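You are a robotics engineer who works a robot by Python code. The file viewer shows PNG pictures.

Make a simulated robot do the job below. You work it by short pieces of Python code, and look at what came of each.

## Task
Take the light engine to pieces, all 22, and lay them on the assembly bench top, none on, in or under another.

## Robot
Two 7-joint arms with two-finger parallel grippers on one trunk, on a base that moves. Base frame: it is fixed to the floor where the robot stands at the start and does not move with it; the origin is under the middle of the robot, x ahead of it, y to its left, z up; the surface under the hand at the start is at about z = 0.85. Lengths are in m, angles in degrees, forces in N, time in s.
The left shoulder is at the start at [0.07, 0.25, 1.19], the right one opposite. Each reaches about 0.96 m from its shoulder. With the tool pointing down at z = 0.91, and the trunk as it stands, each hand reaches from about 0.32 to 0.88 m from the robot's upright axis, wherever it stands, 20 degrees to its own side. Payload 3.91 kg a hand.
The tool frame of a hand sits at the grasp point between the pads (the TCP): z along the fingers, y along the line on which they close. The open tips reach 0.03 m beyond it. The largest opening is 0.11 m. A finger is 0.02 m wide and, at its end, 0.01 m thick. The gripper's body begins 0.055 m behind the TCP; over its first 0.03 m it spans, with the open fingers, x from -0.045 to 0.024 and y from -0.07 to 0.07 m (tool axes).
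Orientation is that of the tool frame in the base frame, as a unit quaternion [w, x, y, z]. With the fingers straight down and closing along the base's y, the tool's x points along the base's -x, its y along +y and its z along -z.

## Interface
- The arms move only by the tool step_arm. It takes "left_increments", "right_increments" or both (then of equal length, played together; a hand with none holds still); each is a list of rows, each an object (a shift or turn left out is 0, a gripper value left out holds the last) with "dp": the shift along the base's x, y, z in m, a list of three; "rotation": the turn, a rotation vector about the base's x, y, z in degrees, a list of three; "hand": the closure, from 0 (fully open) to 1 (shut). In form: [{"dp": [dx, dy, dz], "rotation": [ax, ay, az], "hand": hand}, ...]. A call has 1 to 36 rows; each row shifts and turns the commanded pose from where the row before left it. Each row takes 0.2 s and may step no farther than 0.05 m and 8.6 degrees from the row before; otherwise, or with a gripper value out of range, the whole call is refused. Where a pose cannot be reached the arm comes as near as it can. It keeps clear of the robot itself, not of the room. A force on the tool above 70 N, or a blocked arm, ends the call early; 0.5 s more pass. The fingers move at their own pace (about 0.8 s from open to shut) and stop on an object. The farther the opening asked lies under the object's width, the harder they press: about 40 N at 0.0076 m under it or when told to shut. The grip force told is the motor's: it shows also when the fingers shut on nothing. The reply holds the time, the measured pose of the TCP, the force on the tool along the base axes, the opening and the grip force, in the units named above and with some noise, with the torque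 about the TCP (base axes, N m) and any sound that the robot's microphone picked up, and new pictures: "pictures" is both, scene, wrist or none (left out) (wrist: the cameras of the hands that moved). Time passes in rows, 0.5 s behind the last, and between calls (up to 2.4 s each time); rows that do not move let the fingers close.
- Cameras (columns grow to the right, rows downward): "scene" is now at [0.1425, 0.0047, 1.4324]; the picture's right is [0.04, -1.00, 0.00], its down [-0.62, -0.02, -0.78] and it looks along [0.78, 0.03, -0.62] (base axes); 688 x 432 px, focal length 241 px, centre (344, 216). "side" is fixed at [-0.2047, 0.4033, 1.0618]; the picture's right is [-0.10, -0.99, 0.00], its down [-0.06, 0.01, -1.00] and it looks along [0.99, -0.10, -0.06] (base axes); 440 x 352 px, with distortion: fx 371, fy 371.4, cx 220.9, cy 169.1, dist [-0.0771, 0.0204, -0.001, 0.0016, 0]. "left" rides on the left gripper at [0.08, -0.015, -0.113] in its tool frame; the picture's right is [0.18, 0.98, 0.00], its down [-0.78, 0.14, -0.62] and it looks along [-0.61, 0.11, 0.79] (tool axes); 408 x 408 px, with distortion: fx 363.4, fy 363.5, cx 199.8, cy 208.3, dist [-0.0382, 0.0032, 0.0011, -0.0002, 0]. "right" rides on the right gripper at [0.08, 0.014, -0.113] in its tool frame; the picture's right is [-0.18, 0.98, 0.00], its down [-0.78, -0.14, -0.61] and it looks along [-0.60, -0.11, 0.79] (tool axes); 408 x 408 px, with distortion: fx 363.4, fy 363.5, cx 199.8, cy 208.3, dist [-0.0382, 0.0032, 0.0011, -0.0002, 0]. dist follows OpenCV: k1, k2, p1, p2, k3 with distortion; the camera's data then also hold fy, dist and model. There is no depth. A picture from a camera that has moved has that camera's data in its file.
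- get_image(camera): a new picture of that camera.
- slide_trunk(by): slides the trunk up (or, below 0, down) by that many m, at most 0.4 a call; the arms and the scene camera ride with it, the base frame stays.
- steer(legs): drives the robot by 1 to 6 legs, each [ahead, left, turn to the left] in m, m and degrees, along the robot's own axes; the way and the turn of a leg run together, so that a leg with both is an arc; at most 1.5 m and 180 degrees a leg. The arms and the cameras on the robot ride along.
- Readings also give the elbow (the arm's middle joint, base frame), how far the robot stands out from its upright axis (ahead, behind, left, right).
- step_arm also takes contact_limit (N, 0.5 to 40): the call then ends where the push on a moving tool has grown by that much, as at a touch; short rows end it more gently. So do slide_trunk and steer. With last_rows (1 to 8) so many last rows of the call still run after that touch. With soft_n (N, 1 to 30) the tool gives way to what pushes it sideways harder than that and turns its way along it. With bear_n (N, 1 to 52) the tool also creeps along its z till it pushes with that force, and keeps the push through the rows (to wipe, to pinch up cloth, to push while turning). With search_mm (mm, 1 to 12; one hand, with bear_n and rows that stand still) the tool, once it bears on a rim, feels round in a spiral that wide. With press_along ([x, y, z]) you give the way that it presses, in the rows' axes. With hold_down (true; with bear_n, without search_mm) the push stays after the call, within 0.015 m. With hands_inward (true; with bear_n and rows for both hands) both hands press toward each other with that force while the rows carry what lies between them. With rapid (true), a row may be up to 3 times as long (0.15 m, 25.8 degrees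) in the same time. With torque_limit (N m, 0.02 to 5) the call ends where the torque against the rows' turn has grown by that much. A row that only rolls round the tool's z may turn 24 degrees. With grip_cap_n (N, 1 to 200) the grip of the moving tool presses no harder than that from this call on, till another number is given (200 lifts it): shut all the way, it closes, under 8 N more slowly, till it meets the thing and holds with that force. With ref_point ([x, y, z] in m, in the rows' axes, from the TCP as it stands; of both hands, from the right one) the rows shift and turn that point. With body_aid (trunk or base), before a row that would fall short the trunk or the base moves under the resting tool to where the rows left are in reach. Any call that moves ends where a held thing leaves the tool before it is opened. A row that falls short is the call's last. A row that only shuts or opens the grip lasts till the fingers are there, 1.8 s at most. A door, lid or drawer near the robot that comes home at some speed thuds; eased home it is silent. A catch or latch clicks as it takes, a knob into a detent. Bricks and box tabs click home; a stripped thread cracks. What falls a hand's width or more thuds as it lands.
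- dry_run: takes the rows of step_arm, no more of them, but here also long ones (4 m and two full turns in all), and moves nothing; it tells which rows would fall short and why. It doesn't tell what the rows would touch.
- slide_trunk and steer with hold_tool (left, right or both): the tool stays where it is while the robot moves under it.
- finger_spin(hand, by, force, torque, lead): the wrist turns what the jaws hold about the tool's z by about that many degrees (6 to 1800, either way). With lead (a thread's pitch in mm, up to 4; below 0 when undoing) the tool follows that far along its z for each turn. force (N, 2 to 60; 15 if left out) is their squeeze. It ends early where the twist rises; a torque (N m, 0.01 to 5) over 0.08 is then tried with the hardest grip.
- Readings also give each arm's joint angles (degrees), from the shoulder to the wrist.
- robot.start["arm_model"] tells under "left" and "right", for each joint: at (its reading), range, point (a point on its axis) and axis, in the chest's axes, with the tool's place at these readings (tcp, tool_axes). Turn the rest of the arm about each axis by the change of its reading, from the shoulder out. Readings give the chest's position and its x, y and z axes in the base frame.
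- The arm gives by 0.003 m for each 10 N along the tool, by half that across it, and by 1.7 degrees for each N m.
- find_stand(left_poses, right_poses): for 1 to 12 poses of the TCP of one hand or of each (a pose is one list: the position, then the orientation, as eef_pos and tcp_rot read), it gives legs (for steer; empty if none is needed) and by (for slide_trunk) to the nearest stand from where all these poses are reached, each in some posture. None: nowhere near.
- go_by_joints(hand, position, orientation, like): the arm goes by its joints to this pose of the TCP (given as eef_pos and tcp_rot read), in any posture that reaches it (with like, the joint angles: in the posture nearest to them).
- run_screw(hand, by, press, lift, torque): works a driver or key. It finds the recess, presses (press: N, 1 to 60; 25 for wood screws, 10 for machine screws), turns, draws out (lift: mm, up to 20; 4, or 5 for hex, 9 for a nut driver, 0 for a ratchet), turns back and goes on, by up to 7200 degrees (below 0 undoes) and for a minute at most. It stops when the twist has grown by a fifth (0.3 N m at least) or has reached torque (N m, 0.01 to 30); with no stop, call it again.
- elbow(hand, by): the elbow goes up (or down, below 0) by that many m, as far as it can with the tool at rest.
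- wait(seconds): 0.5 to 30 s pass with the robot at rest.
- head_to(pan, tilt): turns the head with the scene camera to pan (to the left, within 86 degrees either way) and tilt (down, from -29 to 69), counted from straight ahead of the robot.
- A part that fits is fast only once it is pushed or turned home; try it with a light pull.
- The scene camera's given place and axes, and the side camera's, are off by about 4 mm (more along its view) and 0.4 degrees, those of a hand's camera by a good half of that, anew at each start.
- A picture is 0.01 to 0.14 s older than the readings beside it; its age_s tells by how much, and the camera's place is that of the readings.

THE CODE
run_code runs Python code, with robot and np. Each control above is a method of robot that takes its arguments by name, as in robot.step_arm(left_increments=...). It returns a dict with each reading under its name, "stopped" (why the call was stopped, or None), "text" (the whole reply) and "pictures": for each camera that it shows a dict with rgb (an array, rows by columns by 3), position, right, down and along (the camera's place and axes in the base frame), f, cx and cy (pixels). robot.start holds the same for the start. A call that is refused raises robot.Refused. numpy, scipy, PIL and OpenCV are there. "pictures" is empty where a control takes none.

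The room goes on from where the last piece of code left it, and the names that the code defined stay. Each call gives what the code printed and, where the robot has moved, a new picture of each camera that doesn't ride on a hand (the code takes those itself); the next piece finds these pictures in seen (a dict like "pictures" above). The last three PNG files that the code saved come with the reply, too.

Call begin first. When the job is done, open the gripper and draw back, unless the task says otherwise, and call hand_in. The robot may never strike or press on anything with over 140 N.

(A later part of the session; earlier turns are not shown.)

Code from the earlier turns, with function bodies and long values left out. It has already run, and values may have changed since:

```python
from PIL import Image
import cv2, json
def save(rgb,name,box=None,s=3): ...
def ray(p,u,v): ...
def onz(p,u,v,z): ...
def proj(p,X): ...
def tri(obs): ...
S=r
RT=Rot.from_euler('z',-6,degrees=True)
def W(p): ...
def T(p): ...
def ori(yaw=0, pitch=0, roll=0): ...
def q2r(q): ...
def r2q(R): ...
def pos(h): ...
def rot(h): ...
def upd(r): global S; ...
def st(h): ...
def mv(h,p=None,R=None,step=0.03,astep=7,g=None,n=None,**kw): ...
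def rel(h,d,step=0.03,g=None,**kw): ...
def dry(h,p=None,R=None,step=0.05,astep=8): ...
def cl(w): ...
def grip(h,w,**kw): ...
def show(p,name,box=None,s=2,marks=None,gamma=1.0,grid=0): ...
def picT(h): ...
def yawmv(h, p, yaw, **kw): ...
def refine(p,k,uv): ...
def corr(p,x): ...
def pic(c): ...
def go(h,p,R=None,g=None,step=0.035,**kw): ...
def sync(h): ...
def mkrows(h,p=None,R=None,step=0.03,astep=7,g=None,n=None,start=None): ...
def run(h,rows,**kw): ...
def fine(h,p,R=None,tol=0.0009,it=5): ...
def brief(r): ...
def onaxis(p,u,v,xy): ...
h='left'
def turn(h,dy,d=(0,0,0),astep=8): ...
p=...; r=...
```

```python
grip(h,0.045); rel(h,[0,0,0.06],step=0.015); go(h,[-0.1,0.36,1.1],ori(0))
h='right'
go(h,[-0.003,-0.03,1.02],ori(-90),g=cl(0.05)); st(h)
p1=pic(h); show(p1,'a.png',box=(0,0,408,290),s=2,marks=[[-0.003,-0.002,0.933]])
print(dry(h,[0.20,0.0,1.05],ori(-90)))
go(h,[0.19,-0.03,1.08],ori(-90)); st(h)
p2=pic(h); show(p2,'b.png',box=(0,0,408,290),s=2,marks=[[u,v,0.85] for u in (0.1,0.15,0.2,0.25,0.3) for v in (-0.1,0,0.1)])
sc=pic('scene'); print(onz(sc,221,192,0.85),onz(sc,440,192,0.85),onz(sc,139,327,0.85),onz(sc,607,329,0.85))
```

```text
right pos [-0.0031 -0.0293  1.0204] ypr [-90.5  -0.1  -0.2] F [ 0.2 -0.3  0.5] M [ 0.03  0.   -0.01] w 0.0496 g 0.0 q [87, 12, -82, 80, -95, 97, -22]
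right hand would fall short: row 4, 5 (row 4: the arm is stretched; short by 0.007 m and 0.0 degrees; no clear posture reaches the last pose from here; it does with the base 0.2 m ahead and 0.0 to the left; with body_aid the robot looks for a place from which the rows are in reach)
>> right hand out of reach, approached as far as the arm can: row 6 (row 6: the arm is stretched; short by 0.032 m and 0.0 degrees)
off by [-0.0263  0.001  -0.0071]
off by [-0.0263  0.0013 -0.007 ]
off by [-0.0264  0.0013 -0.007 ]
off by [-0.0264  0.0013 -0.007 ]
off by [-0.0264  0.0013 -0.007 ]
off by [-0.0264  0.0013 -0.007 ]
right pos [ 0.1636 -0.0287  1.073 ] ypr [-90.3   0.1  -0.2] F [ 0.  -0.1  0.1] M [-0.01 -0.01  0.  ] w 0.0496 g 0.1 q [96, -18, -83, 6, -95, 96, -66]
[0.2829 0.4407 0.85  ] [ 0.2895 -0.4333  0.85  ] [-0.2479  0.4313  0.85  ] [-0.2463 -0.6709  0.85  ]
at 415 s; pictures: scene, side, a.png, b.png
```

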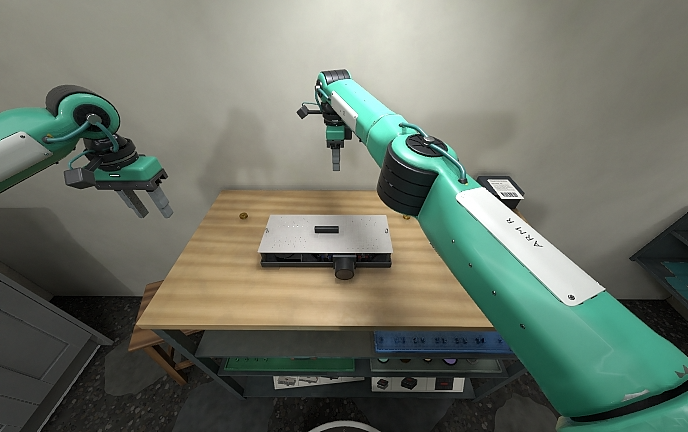

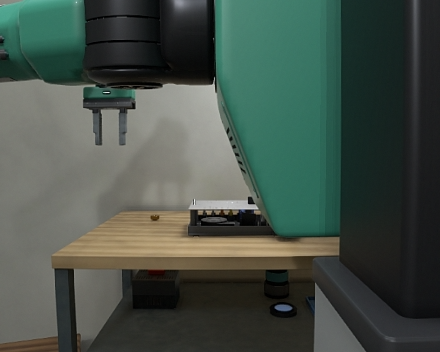

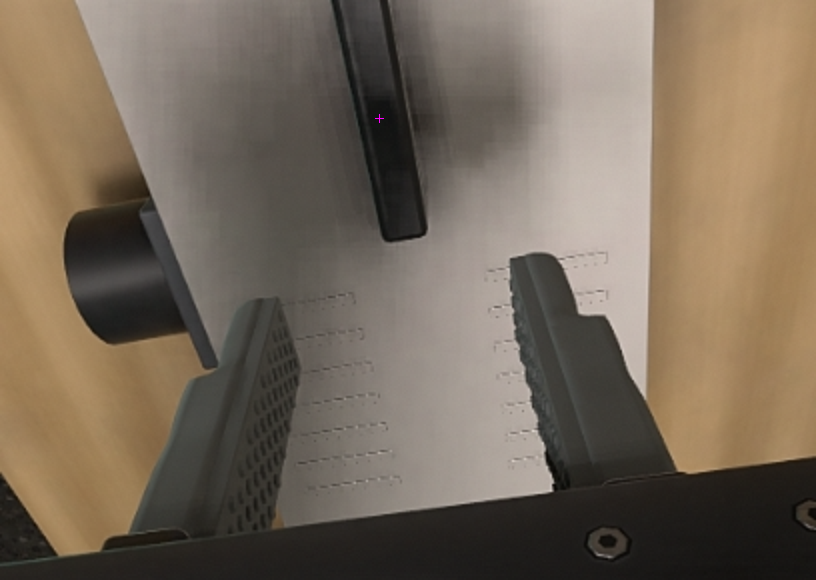

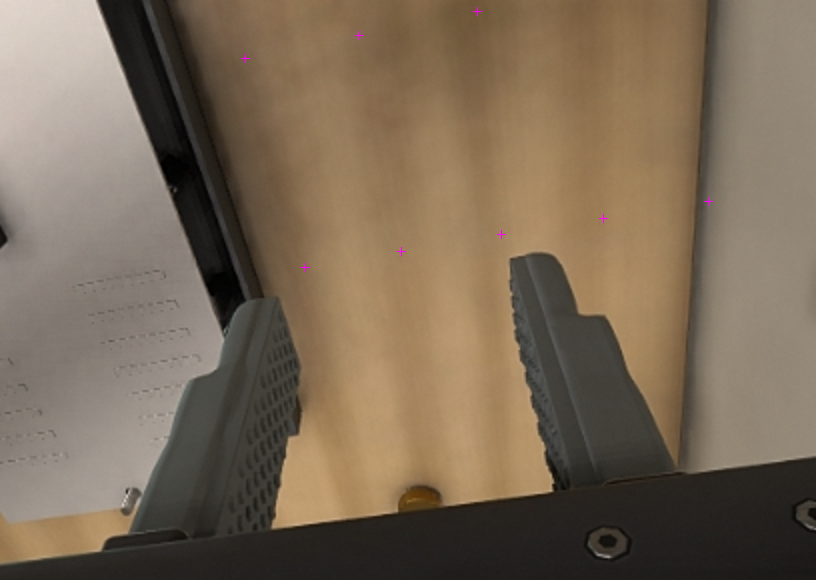

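```python
sync('right'); go('right',[-0.1,-0.33,1.1],ori(0))
r=upd(robot.steer(legs=[[0.04,0,0]])); sync('left');sync('right'); print(S['robot x, y, heading'],T([*S['robot x, y, heading'][:2],0]))
h='left'
go(h,[-0.003,0.04,1.02],ori(90),g=cl(0.04)); st(h)
p2=pic(h); show(p2,'a.png',box=(0,0,408,290),s=2,marks=[[-0.003,-0.002,0.933]])
print(dry(h,[0.205,0.04,1.02],ori(90)),dry(h,[0.205,0.04,0.88],ori(90)))
for z in (0.930,0.935,0.94): print(onz(p1,383/2,241/2,z),onz(p1,427/2,236/2,z))
```

```text
[0.1441, 0.2061, -5.4] [-0.5933 -0.0562  0.    ]
left pos [-0.0025  0.0401  1.02  ] ypr [90.1  0.2  0.2] F [ 0.   0.  -0.9] M [0.01 0.   0.  ] w 0.0395 g 0.1 q [87, 29, -85, 98, -92, 94, -22]
every row is in reach every row is in reach
[-0.0091 -0.0385  0.93  ] [ 0.0043 -0.0393  0.93  ]
[-0.0086 -0.0363  0.935 ] [ 0.0045 -0.0371  0.935 ]
[-0.008  -0.0342  0.94  ] [ 0.0047 -0.0349  0.94  ]
at 428 s; pictures: scene, side, a.png
```

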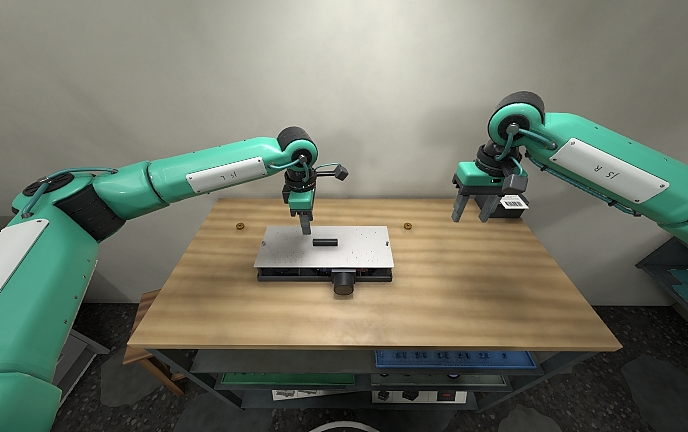

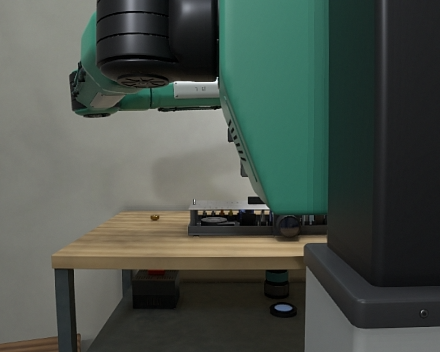

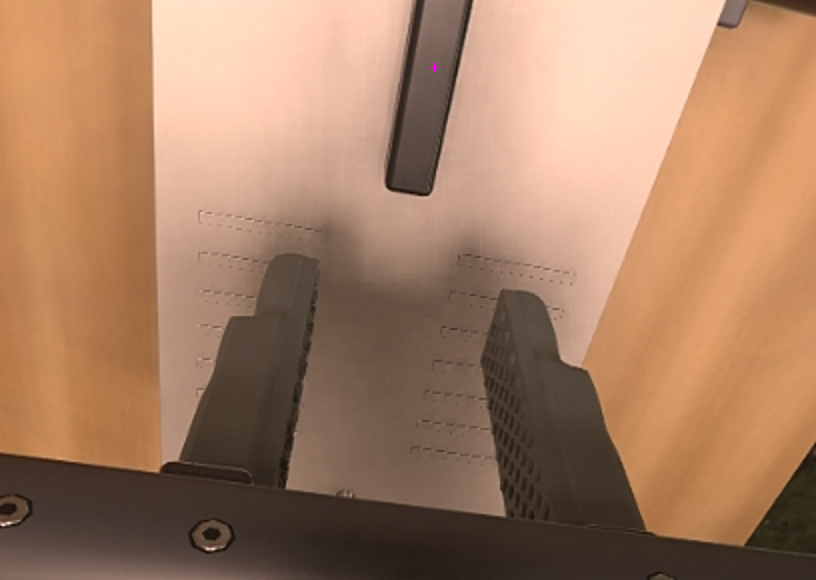

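```python
print(onz(p2,386/2,190/2,0.935),onz(p2,433/2,196/2,0.935))
go(h,[-0.003,-0.002,0.98],ori(90)); go(h,[-0.003,-0.002,0.950],ori(90),step=0.008); st(h)
grip(h,0.0,grip_cap_n=40); st(h)
r=rel(h,[0,0,0.024],step=0.002,contact_limit=12); st(h)
p=pic(h); show(p,'a.png',box=(0,0,408,290),s=1.5)
p=pic('side'); show(p,'b.png',box=(170,160,360,250),s=5)
```

```text
[0.0035 0.0323 0.935 ] [-0.01    0.0316  0.935 ]
left pos [-0.0029 -0.0018  0.9496] ypr [90.  -0.1 -0.2] F [ 0.1  0.2 -0.5] M [-0.    0.01 -0.02] w 0.0395 g 0.0 q [83, 24, -88, 95, -97, 90, -20]
left pos [-0.0029 -0.0017  0.9497] ypr [90.  -0.2 -0.2] F [0.1 0.4 0.4] M [ 0.    0.09 -0.03] w 0.0136 g 40.2 q [83, 24, -88, 94, -97, 90, -20]
left pos [-0.0038 -0.0006  0.9736] ypr [90.  -0.1 -0.2] F [-0.9 -0.4 -2.9] M [-0.05 -0.02  0.02] w 0.0136 g 39.6 q [85, 24, -87, 95, -95, 92, -19]
at 436 s; pictures: scene, side, a.png, b.png
```

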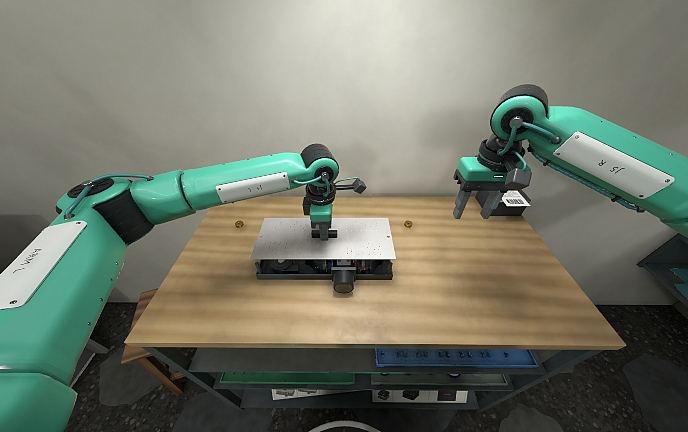

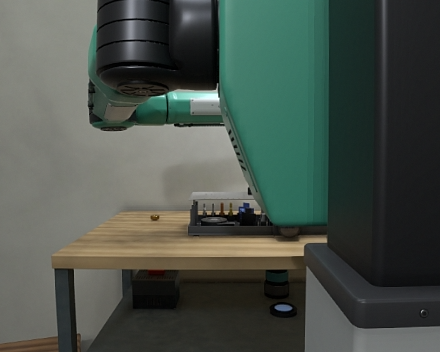

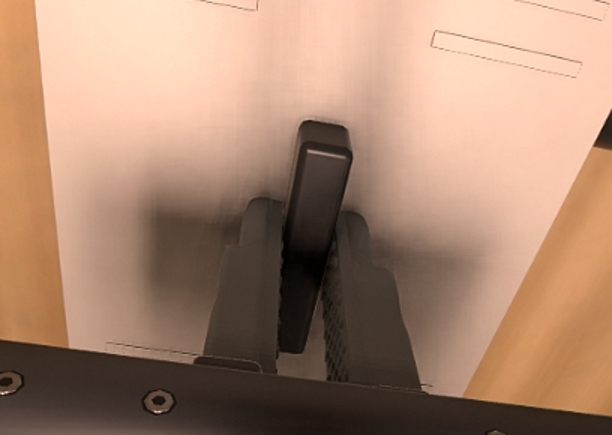

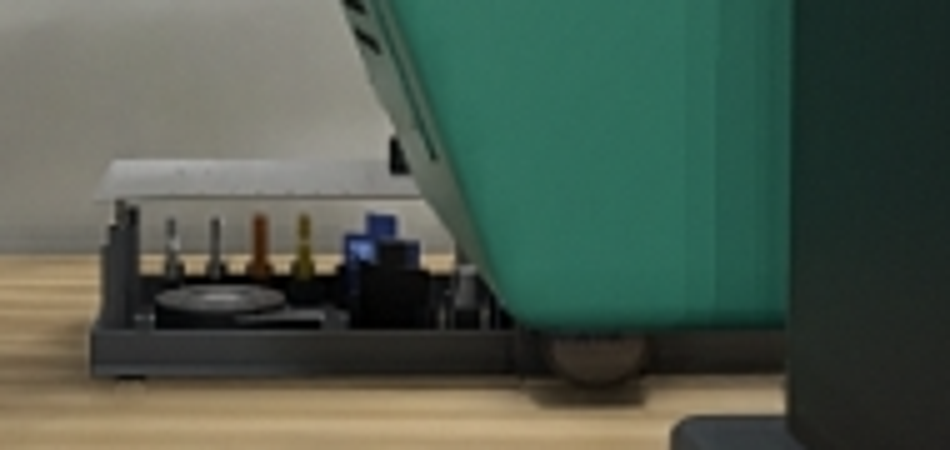

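```python
rel(h,[0,0,0.04],step=0.015)
go(h,[0.205,0.01,1.015],ori(90),step=0.02); st(h)
go(h,[0.205,0.01,0.905],ori(90),step=0.012); st(h)
r=rel(h,[0,0,-0.028],step=0.0015,contact_limit=4); st(h)
```

```text
left pos [0.2048 0.0101 1.015 ] ypr [90.  -0.2  0. ] F [ 0.4  0.4 -3.3] M [-0.04 -0.   -0.02] w 0.0136 g 39.8 q [90, 3, -86, 36, -94, 92, -57]
left pos [0.2045 0.0095 0.9055] ypr [90.  -0.3  0.2] F [-0.1 -0.3 -2.8] M [-0.01  0.02  0.02] w 0.0136 g 40.5 q [82, 1, -88, 32, -96, 84, -59]
STOPPED: stopped in row 17 (left hand): the force on the tool changed by as much as was asked; the commanded pose now lies on the row's line, as far along as the tool got
left pos [0.2048 0.0088 0.8839] ypr [90.  -0.1  0.1] F [-0.7  0.1 -1.5] M [-0.28 -0.13  0.04] w 0.0136 g 39.5 q [81, 0, -88, 30, -96, 83, -60]
at 451 s; pictures: scene, side
```

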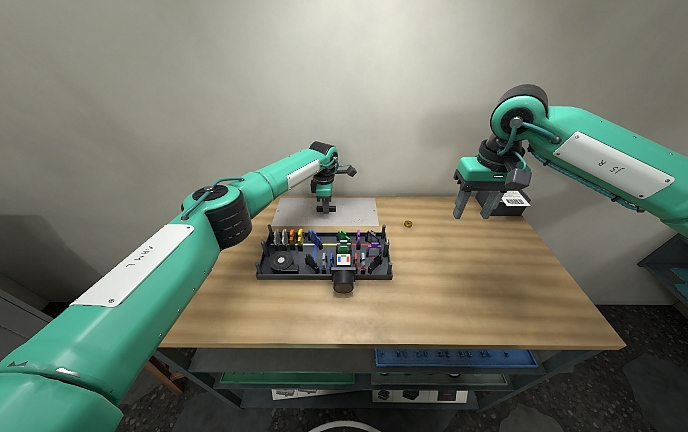

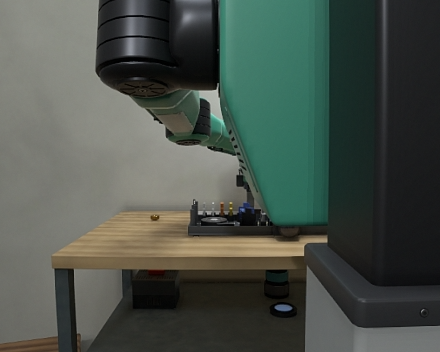

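```python
grip(h,0.04); rel(h,[0,0,0.03],step=0.01); rel(h,[-0.01,0,0.1])
go(h,[-0.1,0.36,1.1],ori(0),g=0)
def showr(p,name,box=(0,0,408,300),s=3,marks=None,gamma=0.7):
    show(p,name,box,s,marks,gamma); Image.open(name).rotate(180).save(name)
h='right'
V=[]
for i,v in enumerate((-0.11,0.0,0.11)):
    go(h,[-0.045,v,1.07],ori(0,10),g=0); p=pic(h); V.append(p); showr(p,'abc'[i]+'.png')
st(h)
```

```text
right pos [-0.0444  0.1107  1.0699] ypr [ 0.  10.1 -0.1] F [ 1.2  0.1 -0.1] M [ 0.   -0.01  0.  ] w 0.1097 g 0.0 q [93, -6, -83, 70, -80, 99, -102]
at 467 s; pictures: scene, side, a.png, b.png, c.png
```

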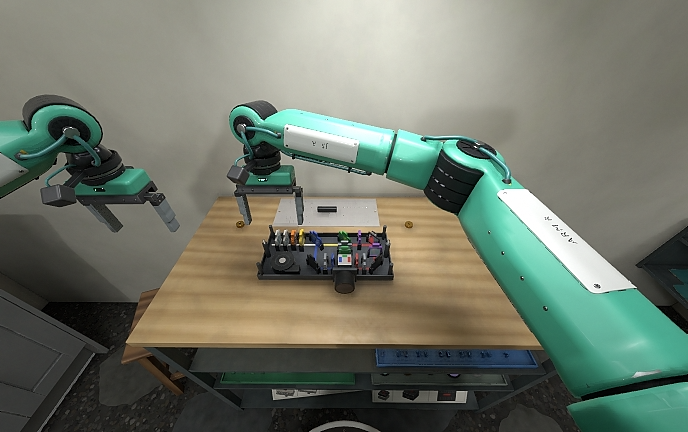

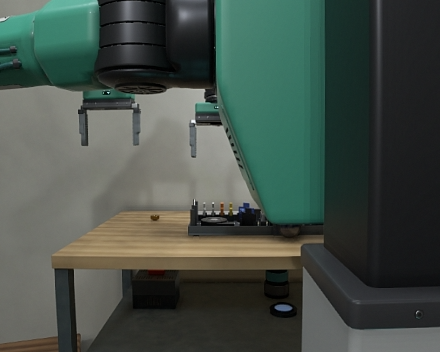

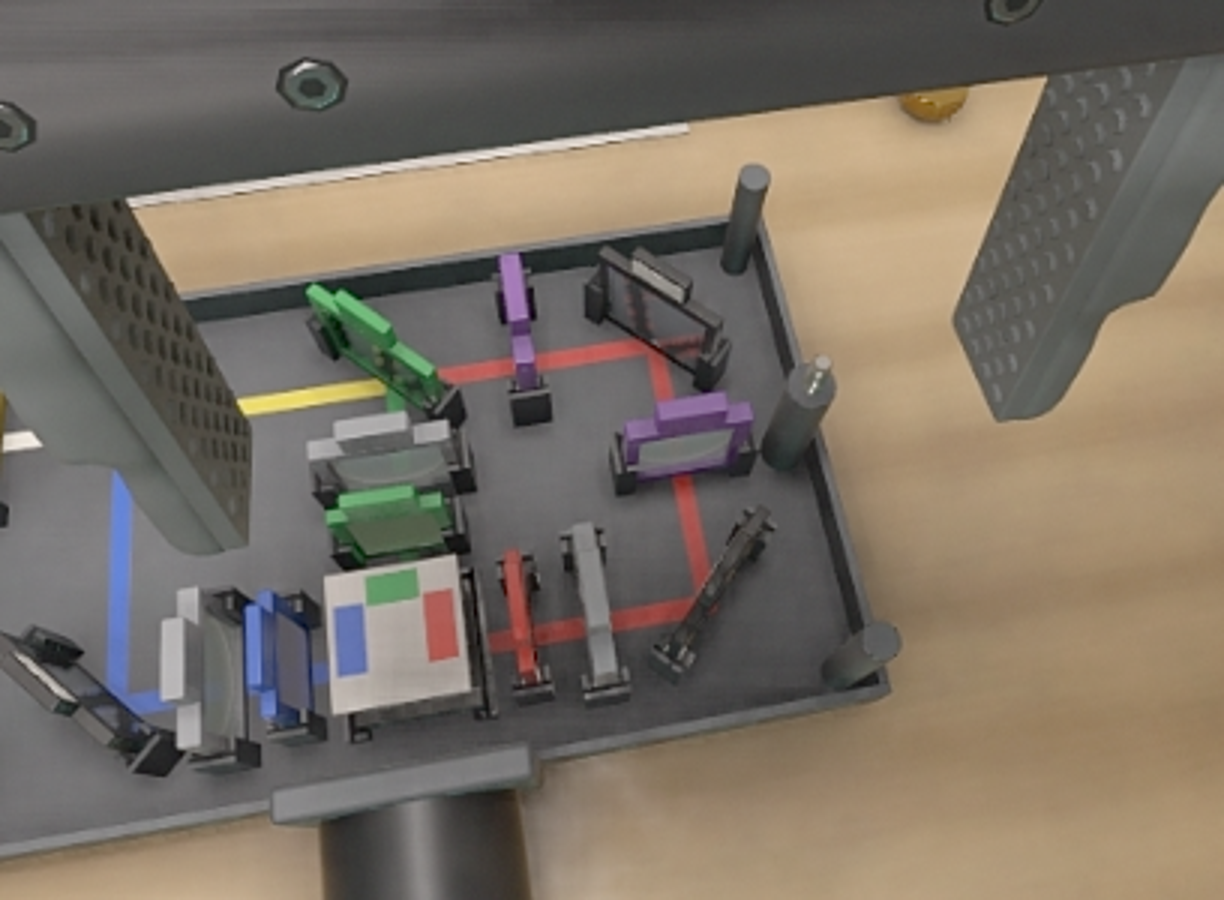

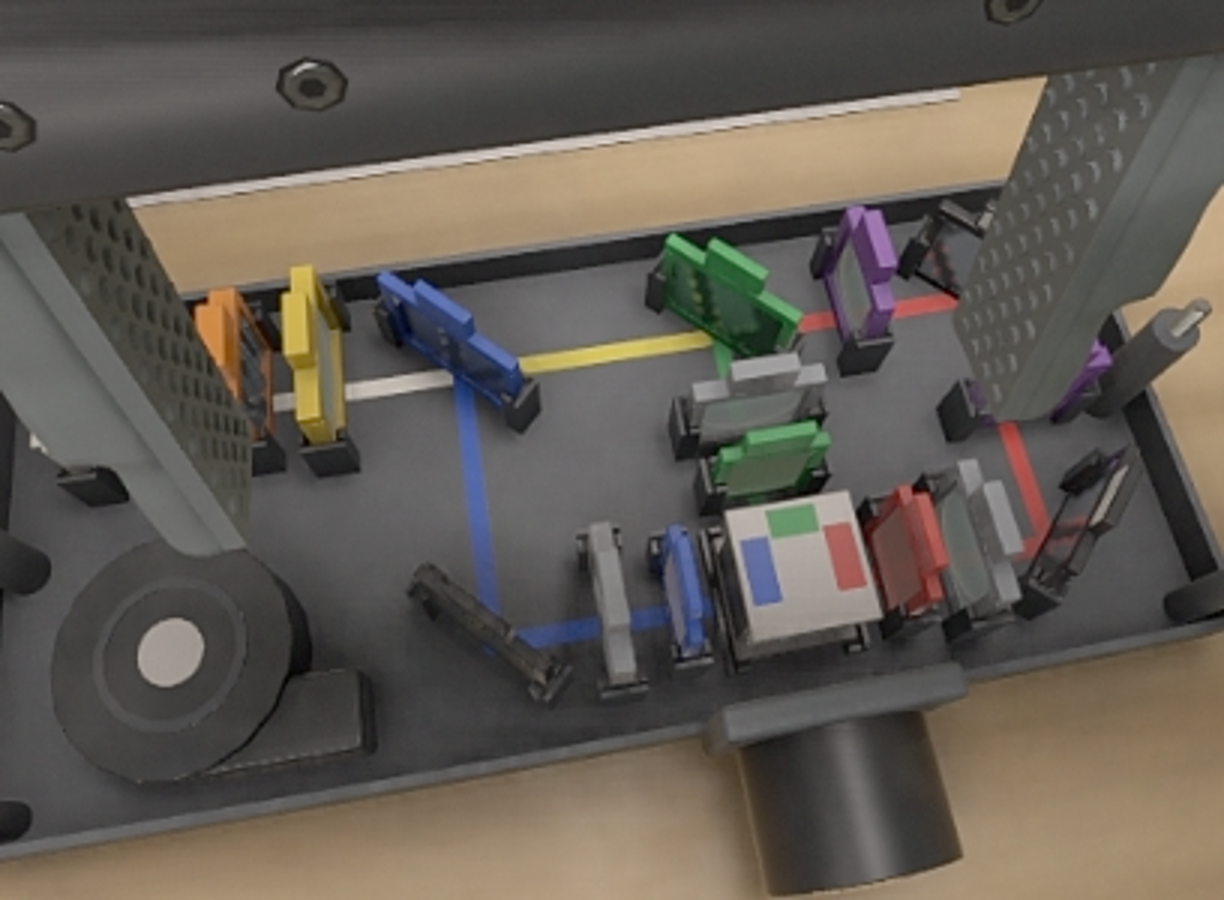

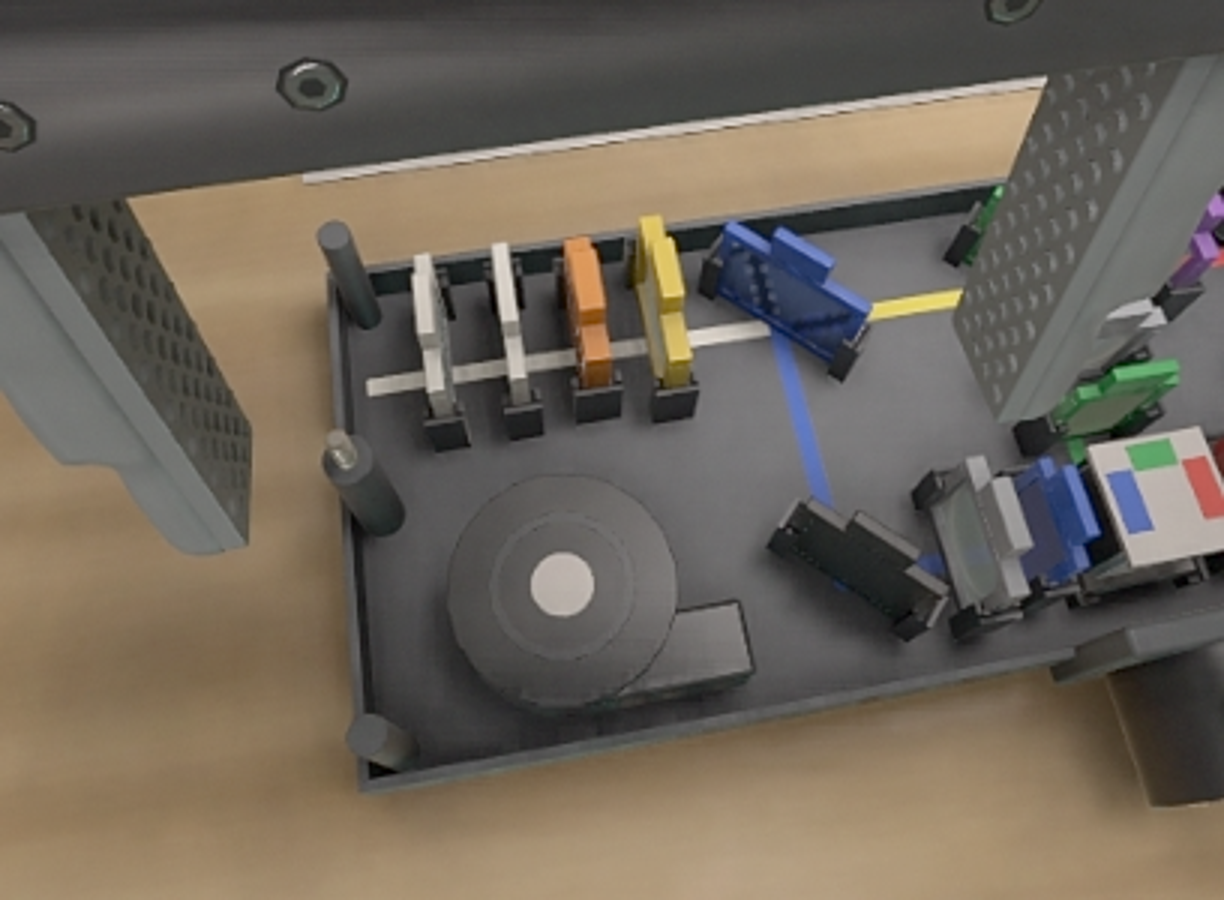

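```python
def upv(X,Y): return ((1224-X)/3-.5,(900-Y)/3-.5)
for n,o in dict(gd=[(0,363,314),(1,738,260)],g13=[(0,371,424),(1,765,364)],gl=[(0,378,495),(1,781,432)],bd=[(1,443,304),(2,803,249)],ye=[(1,296,322),(2,668,268)],g16=[(0,173,658),(2,1012,510)],bl=[(0,253,648),(2,1078,500)],prism=[(0,324,577),(1,723,512),(2,1088,447)]).items():
    print(n,tri([(V[i],*upv(X,Y)) for i,X,Y in o]))
h='right'
V2=[]
for (u,v,yaw,pit) in [(0.03,0.13,0,10),(-0.04,0.04,0,10),(0.03,-0.02,0,10),(-0.04,-0.04,0,10),(0.03,-0.12,0,10),(-0.04,-0.12,0,10),(0.0,-0.16,-90,0),(0.0,-0.07,-90,0),(0.0,0.03,-90,0),(0.02,0.10,-90,0)]:
    go(h,[u,v,0.985],ori(yaw,pit),g=0); p=pic(h); V2.append(p)
st(h)
go(h,[-0.1,-0.33,1.08],ori(-90))
def ortho(p,z,ur=(-0.1,0.1),vr=(-0.2,0.2),res=0.00025,gamma=0.6):
    us=np.arange(ur[1],ur[0],-res); vs=np.arange(vr[1],vr[0],-res)
    VV,UU=np.meshgrid(vs,us); X=np.stack([UU.ravel(),VV.ravel(),np.full(UU.size,z)],-1)
    q=proj(p,X).astype(np.float32).reshape(*UU.shape,2)
    a=(255*(p['rgb']/255.)**gamma).astype(np.uint8)
    return cv2.remap(a,q[...,0],q[...,1],cv2.INTER_CUBIC)
showr(V2[6],'a.png',s=2.5);showr(V2[7],'b.png',s=2.5);showr(V2[9],'c.png',s=2.5)
```

```text
gd (array([ 0.0391, -0.0536,  0.9163]), [0.4, 0.4])
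g13 (array([ 0.0052, -0.0536,  0.9169]), [0.6, 0.6])
gl (array([-0.0144, -0.0537,  0.915 ]), [0.8, 0.8])
bd (array([0.0415, 0.0341, 0.9103]), [0.5, 0.5])
ye (array([0.041 , 0.0763, 0.9122]), [0.2, 0.2])
g16 (array([-0.047 , -0.0006,  0.915 ]), [0.2, 0.2])
bl (array([-0.0474, -0.0199,  0.9141]), [0.1, 0.1])
prism (array([-0.0301, -0.0356,  0.9004]), [0.9, 0.7, 0.2])
right pos [0.0201 0.0999 0.9853] ypr [-90.3   0.2  -0.3] F [0.7 0.5 0.8] M [ 0.   -0.02 -0.02] w 0.1097 g 0.0 q [88, -5, -89, 66, -92, 90, -19]
at 498 s; pictures: scene, side, a.png, b.png, c.png
```

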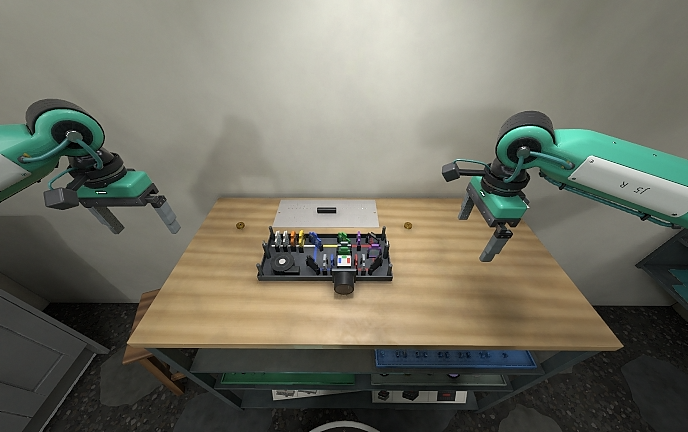

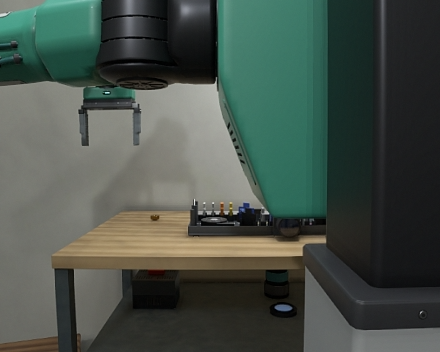

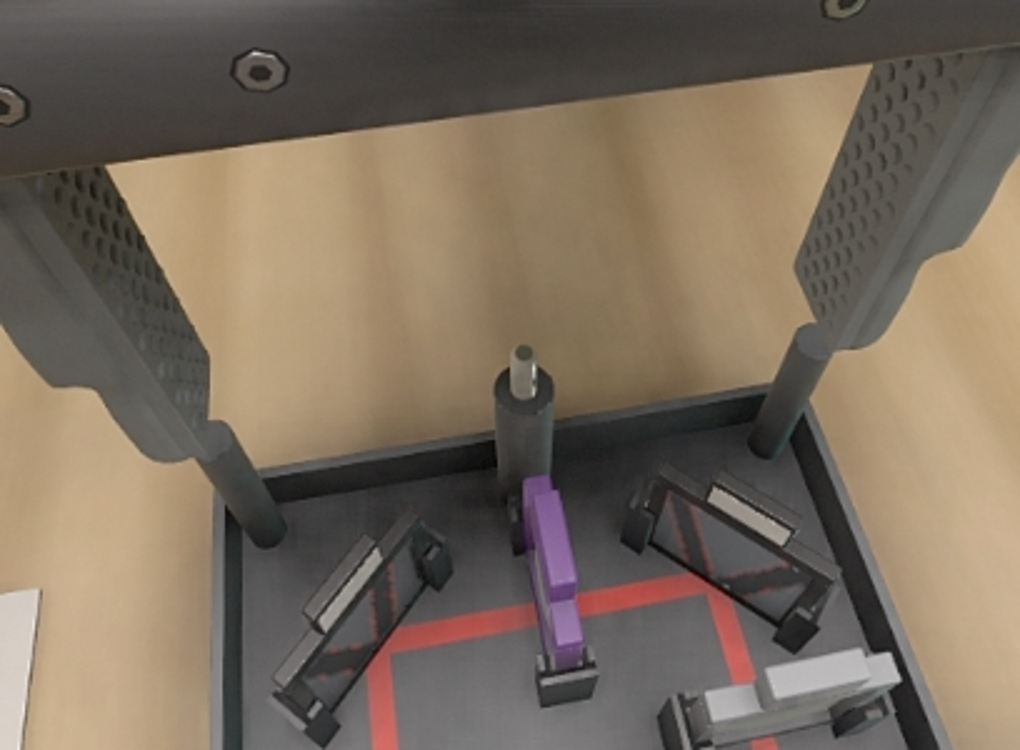

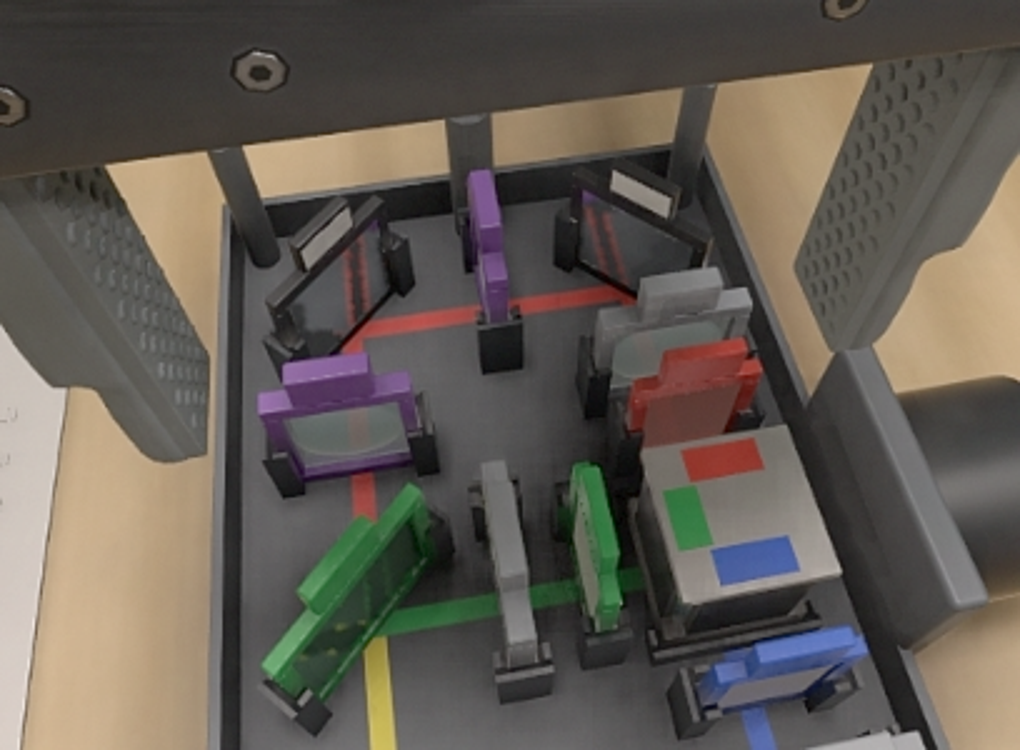

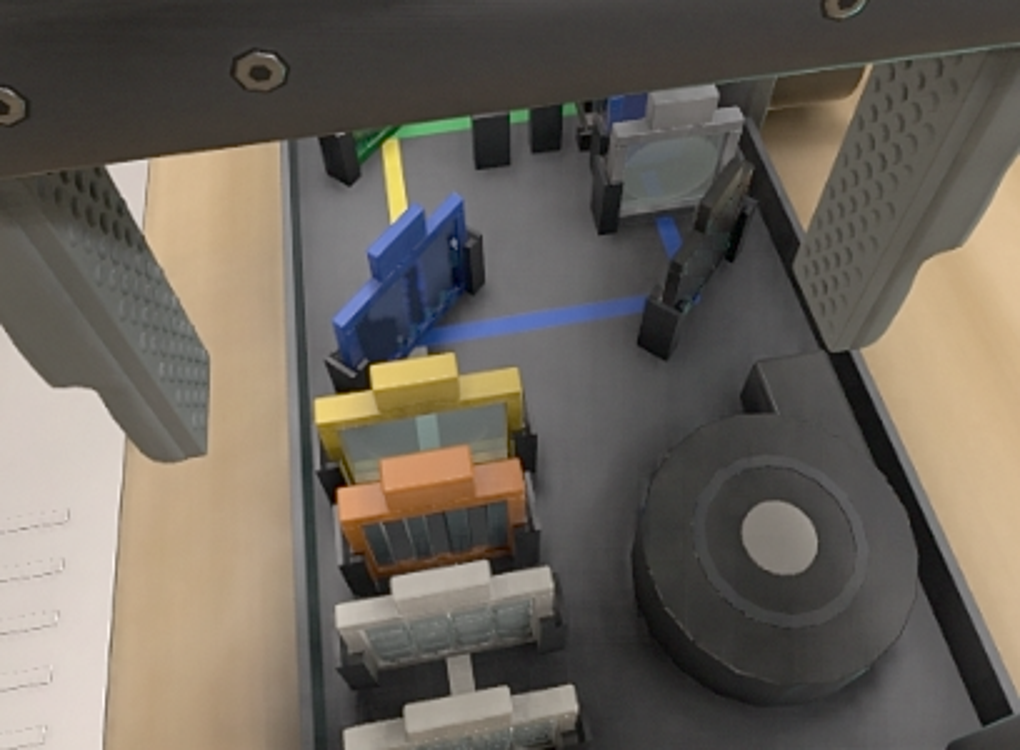

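```python
showr(V2[0],'a.png',s=2.5);showr(V2[3],'b.png',s=2.5);showr(V2[4],'c.png',s=2.5)
```

```text
at 498 s; pictures: a.png, b.png, c.png
```

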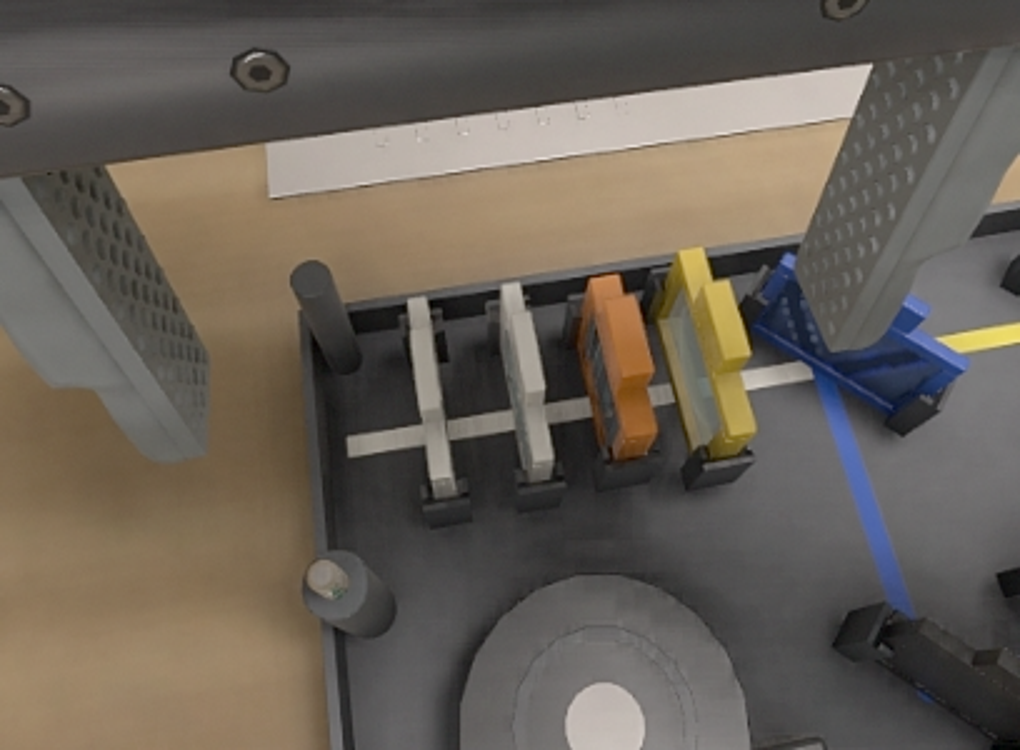

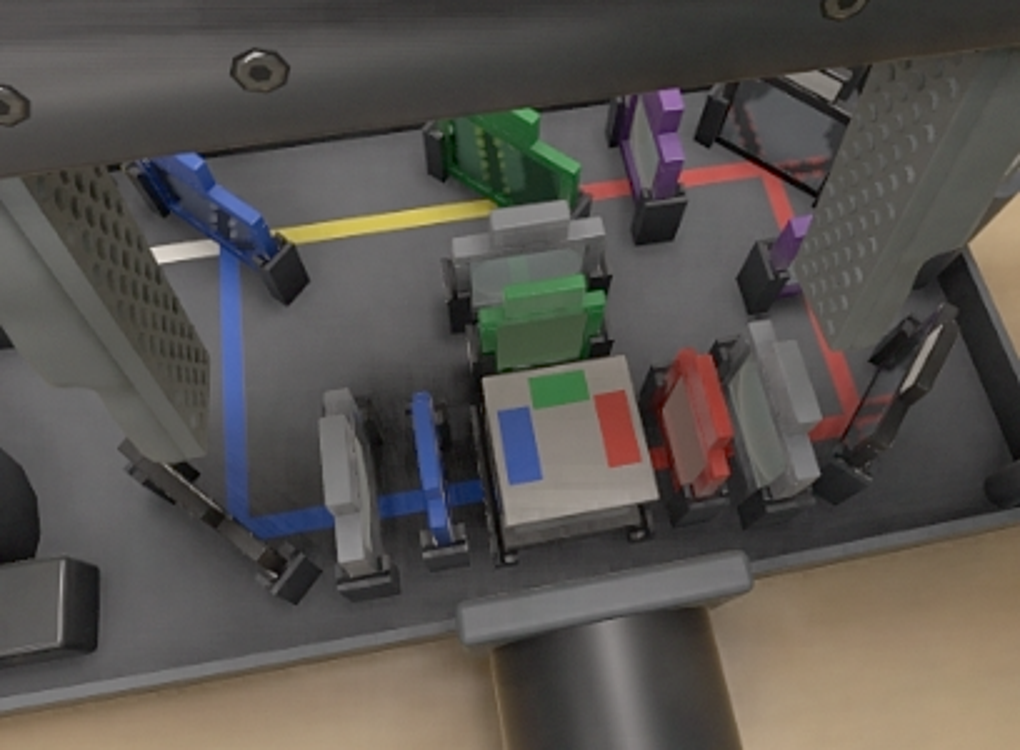

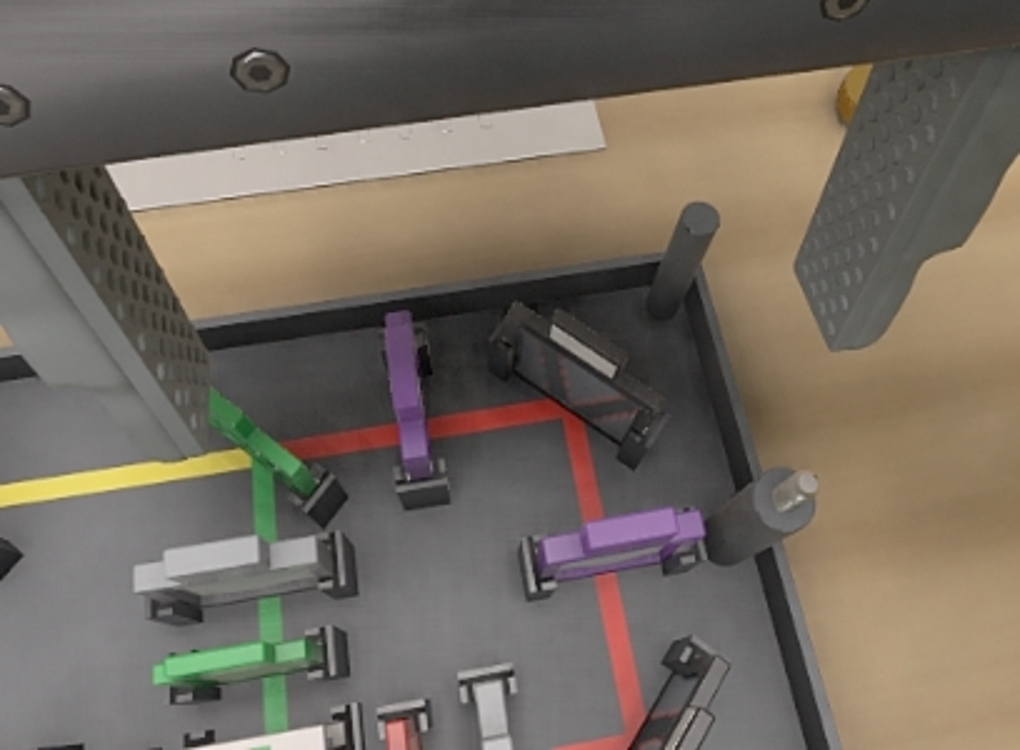

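```python
def up2(X,Y): return ((1020-X)/2.5-.5,(750-Y)/2.5-.5)
def t2(*o): 
    X,e=tri([(V2[i],*up2(a,b)) for i,a,b in o]); return (X*1000).round(1),e
print('yellow tab back-left',t2((0,701,283),(9,372,382)))
print('yellow tab front-right',t2((0,751,356),(9,454,353)))
print('yellow tab front-left',t2((0,722,360),(9,458,373)))
print('yellow shoulder back-left',t2((0,678,251),(9,316,419)))
print('yellow shoulder front-right',t2((0,756,432),(9,519,367)))
print('orange tab back-left',t2((0,603,297),(9,383,487)))
print('orange tab front-right',t2((0,653,373),(9,469,447)))
print('orange shoulder back-left',t2((0,588,279),(9,339,519)))
print('white2 tab c',t2((0,528,352),(9,441,578)))
print('white1 tab c',t2((0,426,369),(9,457,703)))
print('purple2 tab c',t2((4,628,523),(6,555,538),(7,485,208)))
print('purple1 tab c',t2((4,405,366),(7,325,364)))
print('g13 tab c',t2((4,212,556),(3,530,213),(7,510,544)))
print('gl tab c',t2((4,214,655),(3,544,284),(7,601,530)))
print('g11 tab c',t2((3,798,378),(6,812,670),(7,679,279)))
print('red tab c',t2((3,714,394),(7,704,348)))
print('blue lcd tab c',t2((3,429,447),(7,804,643)))
print('g16 tab c',t2((3,336,460),(9,682,92)))
print('m8 tab c',t2((4,592,336),(6,339,575),(7,318,225)))
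print('m10 tab c',t2((3,936,360),(6,759,502),(7,648,180)))
print('prism BL',t2((3,483,378),(7,680,601)),'BR',t2((3,624,355),(7,641,450)),'FR',t2((3,659,499),(7,786,425)),'FL',t2((3,505,526),(7,842,574)))
print('floor junction',t2((4,572,408),(6,378,640)),'junction2',t2((4,262,457),(7,373,625)))
```

```text
yellow tab back-left (array([ 51.4,  81.1, 917.9]), [0.5, 0.5])
yellow tab front-right (array([ 32.4,  73.7, 913.5]), [0.3, 0.3])
yellow tab front-left (array([ 32.1,  81.2, 916.4]), [0.2, 0.2])
yellow shoulder back-left (array([ 66.6,  80.5, 903.8]), [0.1, 0.1])
yellow shoulder front-right (array([ 17. ,  74.3, 903. ]), [0.4, 0.4])
orange tab back-left (array([ 51.6, 105.3, 917.2]), [0.0, 0.0])
orange tab front-right (array([ 32.5,  97.3, 912.7]), [0.4, 0.4])
orange shoulder back-left (array([ 63. , 105.1, 902.7]), [0.1, 0.1])
white2 tab c (array([ 42.2, 125. , 913.6]), [0.1, 0.1])
white1 tab c (array([ 42.1, 148.7, 913.5]), [0.2, 0.2])
purple2 tab c (array([  -2. , -141.3,  909.8]), [1.1, 1.7, 0.9])
purple1 tab c (array([ 41.9, -97.2, 913.5]), [0.5, 0.5])
g13 tab c (array([  7.1, -51.4, 910.7]), [0.4, 1.9, 1.8])
gl tab c (array([-12.5, -51.2, 910.1]), [0.3, 1.9, 1.8])
g11 tab c (array([ -46.1, -107. ,  912.6]), [0.5, 0.5, 0.2])
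red tab c (array([-46.3, -86.3, 912.9]), [0.4, 0.4])
blue lcd tab c (array([-47. , -20. , 910.8]), [0.0, 0.0])
g16 tab c (array([-46.6,  -0.1, 913.7]), [0.8, 0.8])
m8 tab c (array([  42.7, -142.3,  909.9]), [0.4, 0.7, 0.3])
m10 tab c (array([ -47.3, -141.4,  911.4]), [0.2, 0.6, 0.4])
prism BL (array([-28.3, -35.3, 896.5]), [0.2, 0.2]) BR (array([-28.5, -70.9, 896.9]), [0.1, 0.1]) FR (array([-64.7, -70.9, 897.3]), [0.1, 0.1]) FL (array([-64.6, -34.4, 897.7]), [0.0, 0.0])
floor junction (array([  40.2, -141.6,  859.4]), [0.3, 0.3]) junction2 (array([ 41.6, -52.5, 856.1]), [0.6, 0.6])
at 498 s; pictures: none, as the robot has not moved
```

```python
# name: u, v, normal angle (deg, bench frame), width, thickness
PL=dict(w1=(.0418,.1487,90,.046,.005),w2=(.0418,.125,90,.046,.005),org=(.0418,.101,90,.042,.008),yel=(.0418,.0772,90,.050,.007),
 bd=(.0418,.035,-45,.052,.005),gd=(.0418,-.053,-45,.052,.005),p1=(.0418,-.097,90,.040,.006),m8=(.0418,-.141,-45,.046,.004),
 p2=(-.0023,-.141,0,.040,.006),m10=(-.0463,-.141,45,.046,.004),g11=(-.0463,-.1065,90,.040,.007),rl=(-.0463,-.086,90,.032,.005),
 g13=(.007,-.053,0,.040,.007),gl=(-.0133,-.053,0,.032,.005),m15=(-.0463,.035,-45,.046,.004),g16=(-.0463,.0005,90,.040,.007),bl=(-.0463,-.020,90,.032,.005))
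ZT,ZS=0.913,0.9025
def rect(c,ang,w,t,z):
    n=np.array([np.cos(np.radians(ang)),np.sin(np.radians(ang))]); e=np.array([-n[1],n[0]])
    return np.array([[*(np.array(c)+a*e*w/2+b*n*t/2),z] for a,b in ((1,1),(1,-1),(-1,-1),(-1,1))])
def overlay(p,name,polys,box=(0,0,408,300),s=3,gamma=0.6,rotate=True):
    a=(255*(p['rgb']/255.)**gamma).astype(np.uint8)
    a=np.array(Image.fromarray(a).crop(box).resize((int((box[2]-box[0])*s),int((box[3]-box[1])*s)),Image.BICUBIC))
    for P_,col in polys:
        q=(proj(p,P_)+.5-np.array(box[:2]))*s-.5
        if np.abs(q).max()<5000: cv2.polylines(a,[np.round(q*8).astype(np.int32)],True,col,1,cv2.LINE_AA,3)
    im=Image.fromarray(a); im=im.rotate(180) if rotate else im
    if name: im.save(name)
    return np.array(im)
def polys(names=None):
    o=[]
    for k,(u,v,a,w,t) in PL.items():
        if names is None or k in names: o+= [(rect((u,v),a,.02,t,ZT),(255,0,255)),(rect((u,v),a,w,t,ZS),(0,255,255))]
    return o
overlay(V2[7],'a.png',polys(),box=(40,0,330,250),s=4);overlay(V2[9],'b.png',polys(),box=(70,0,330,280),s=3.5);overlay(V2[1],'c.png',polys(),box=(0,0,408,280),s=3)
```

```text
at 498 s; pictures: a.png, b.png, c.png
```

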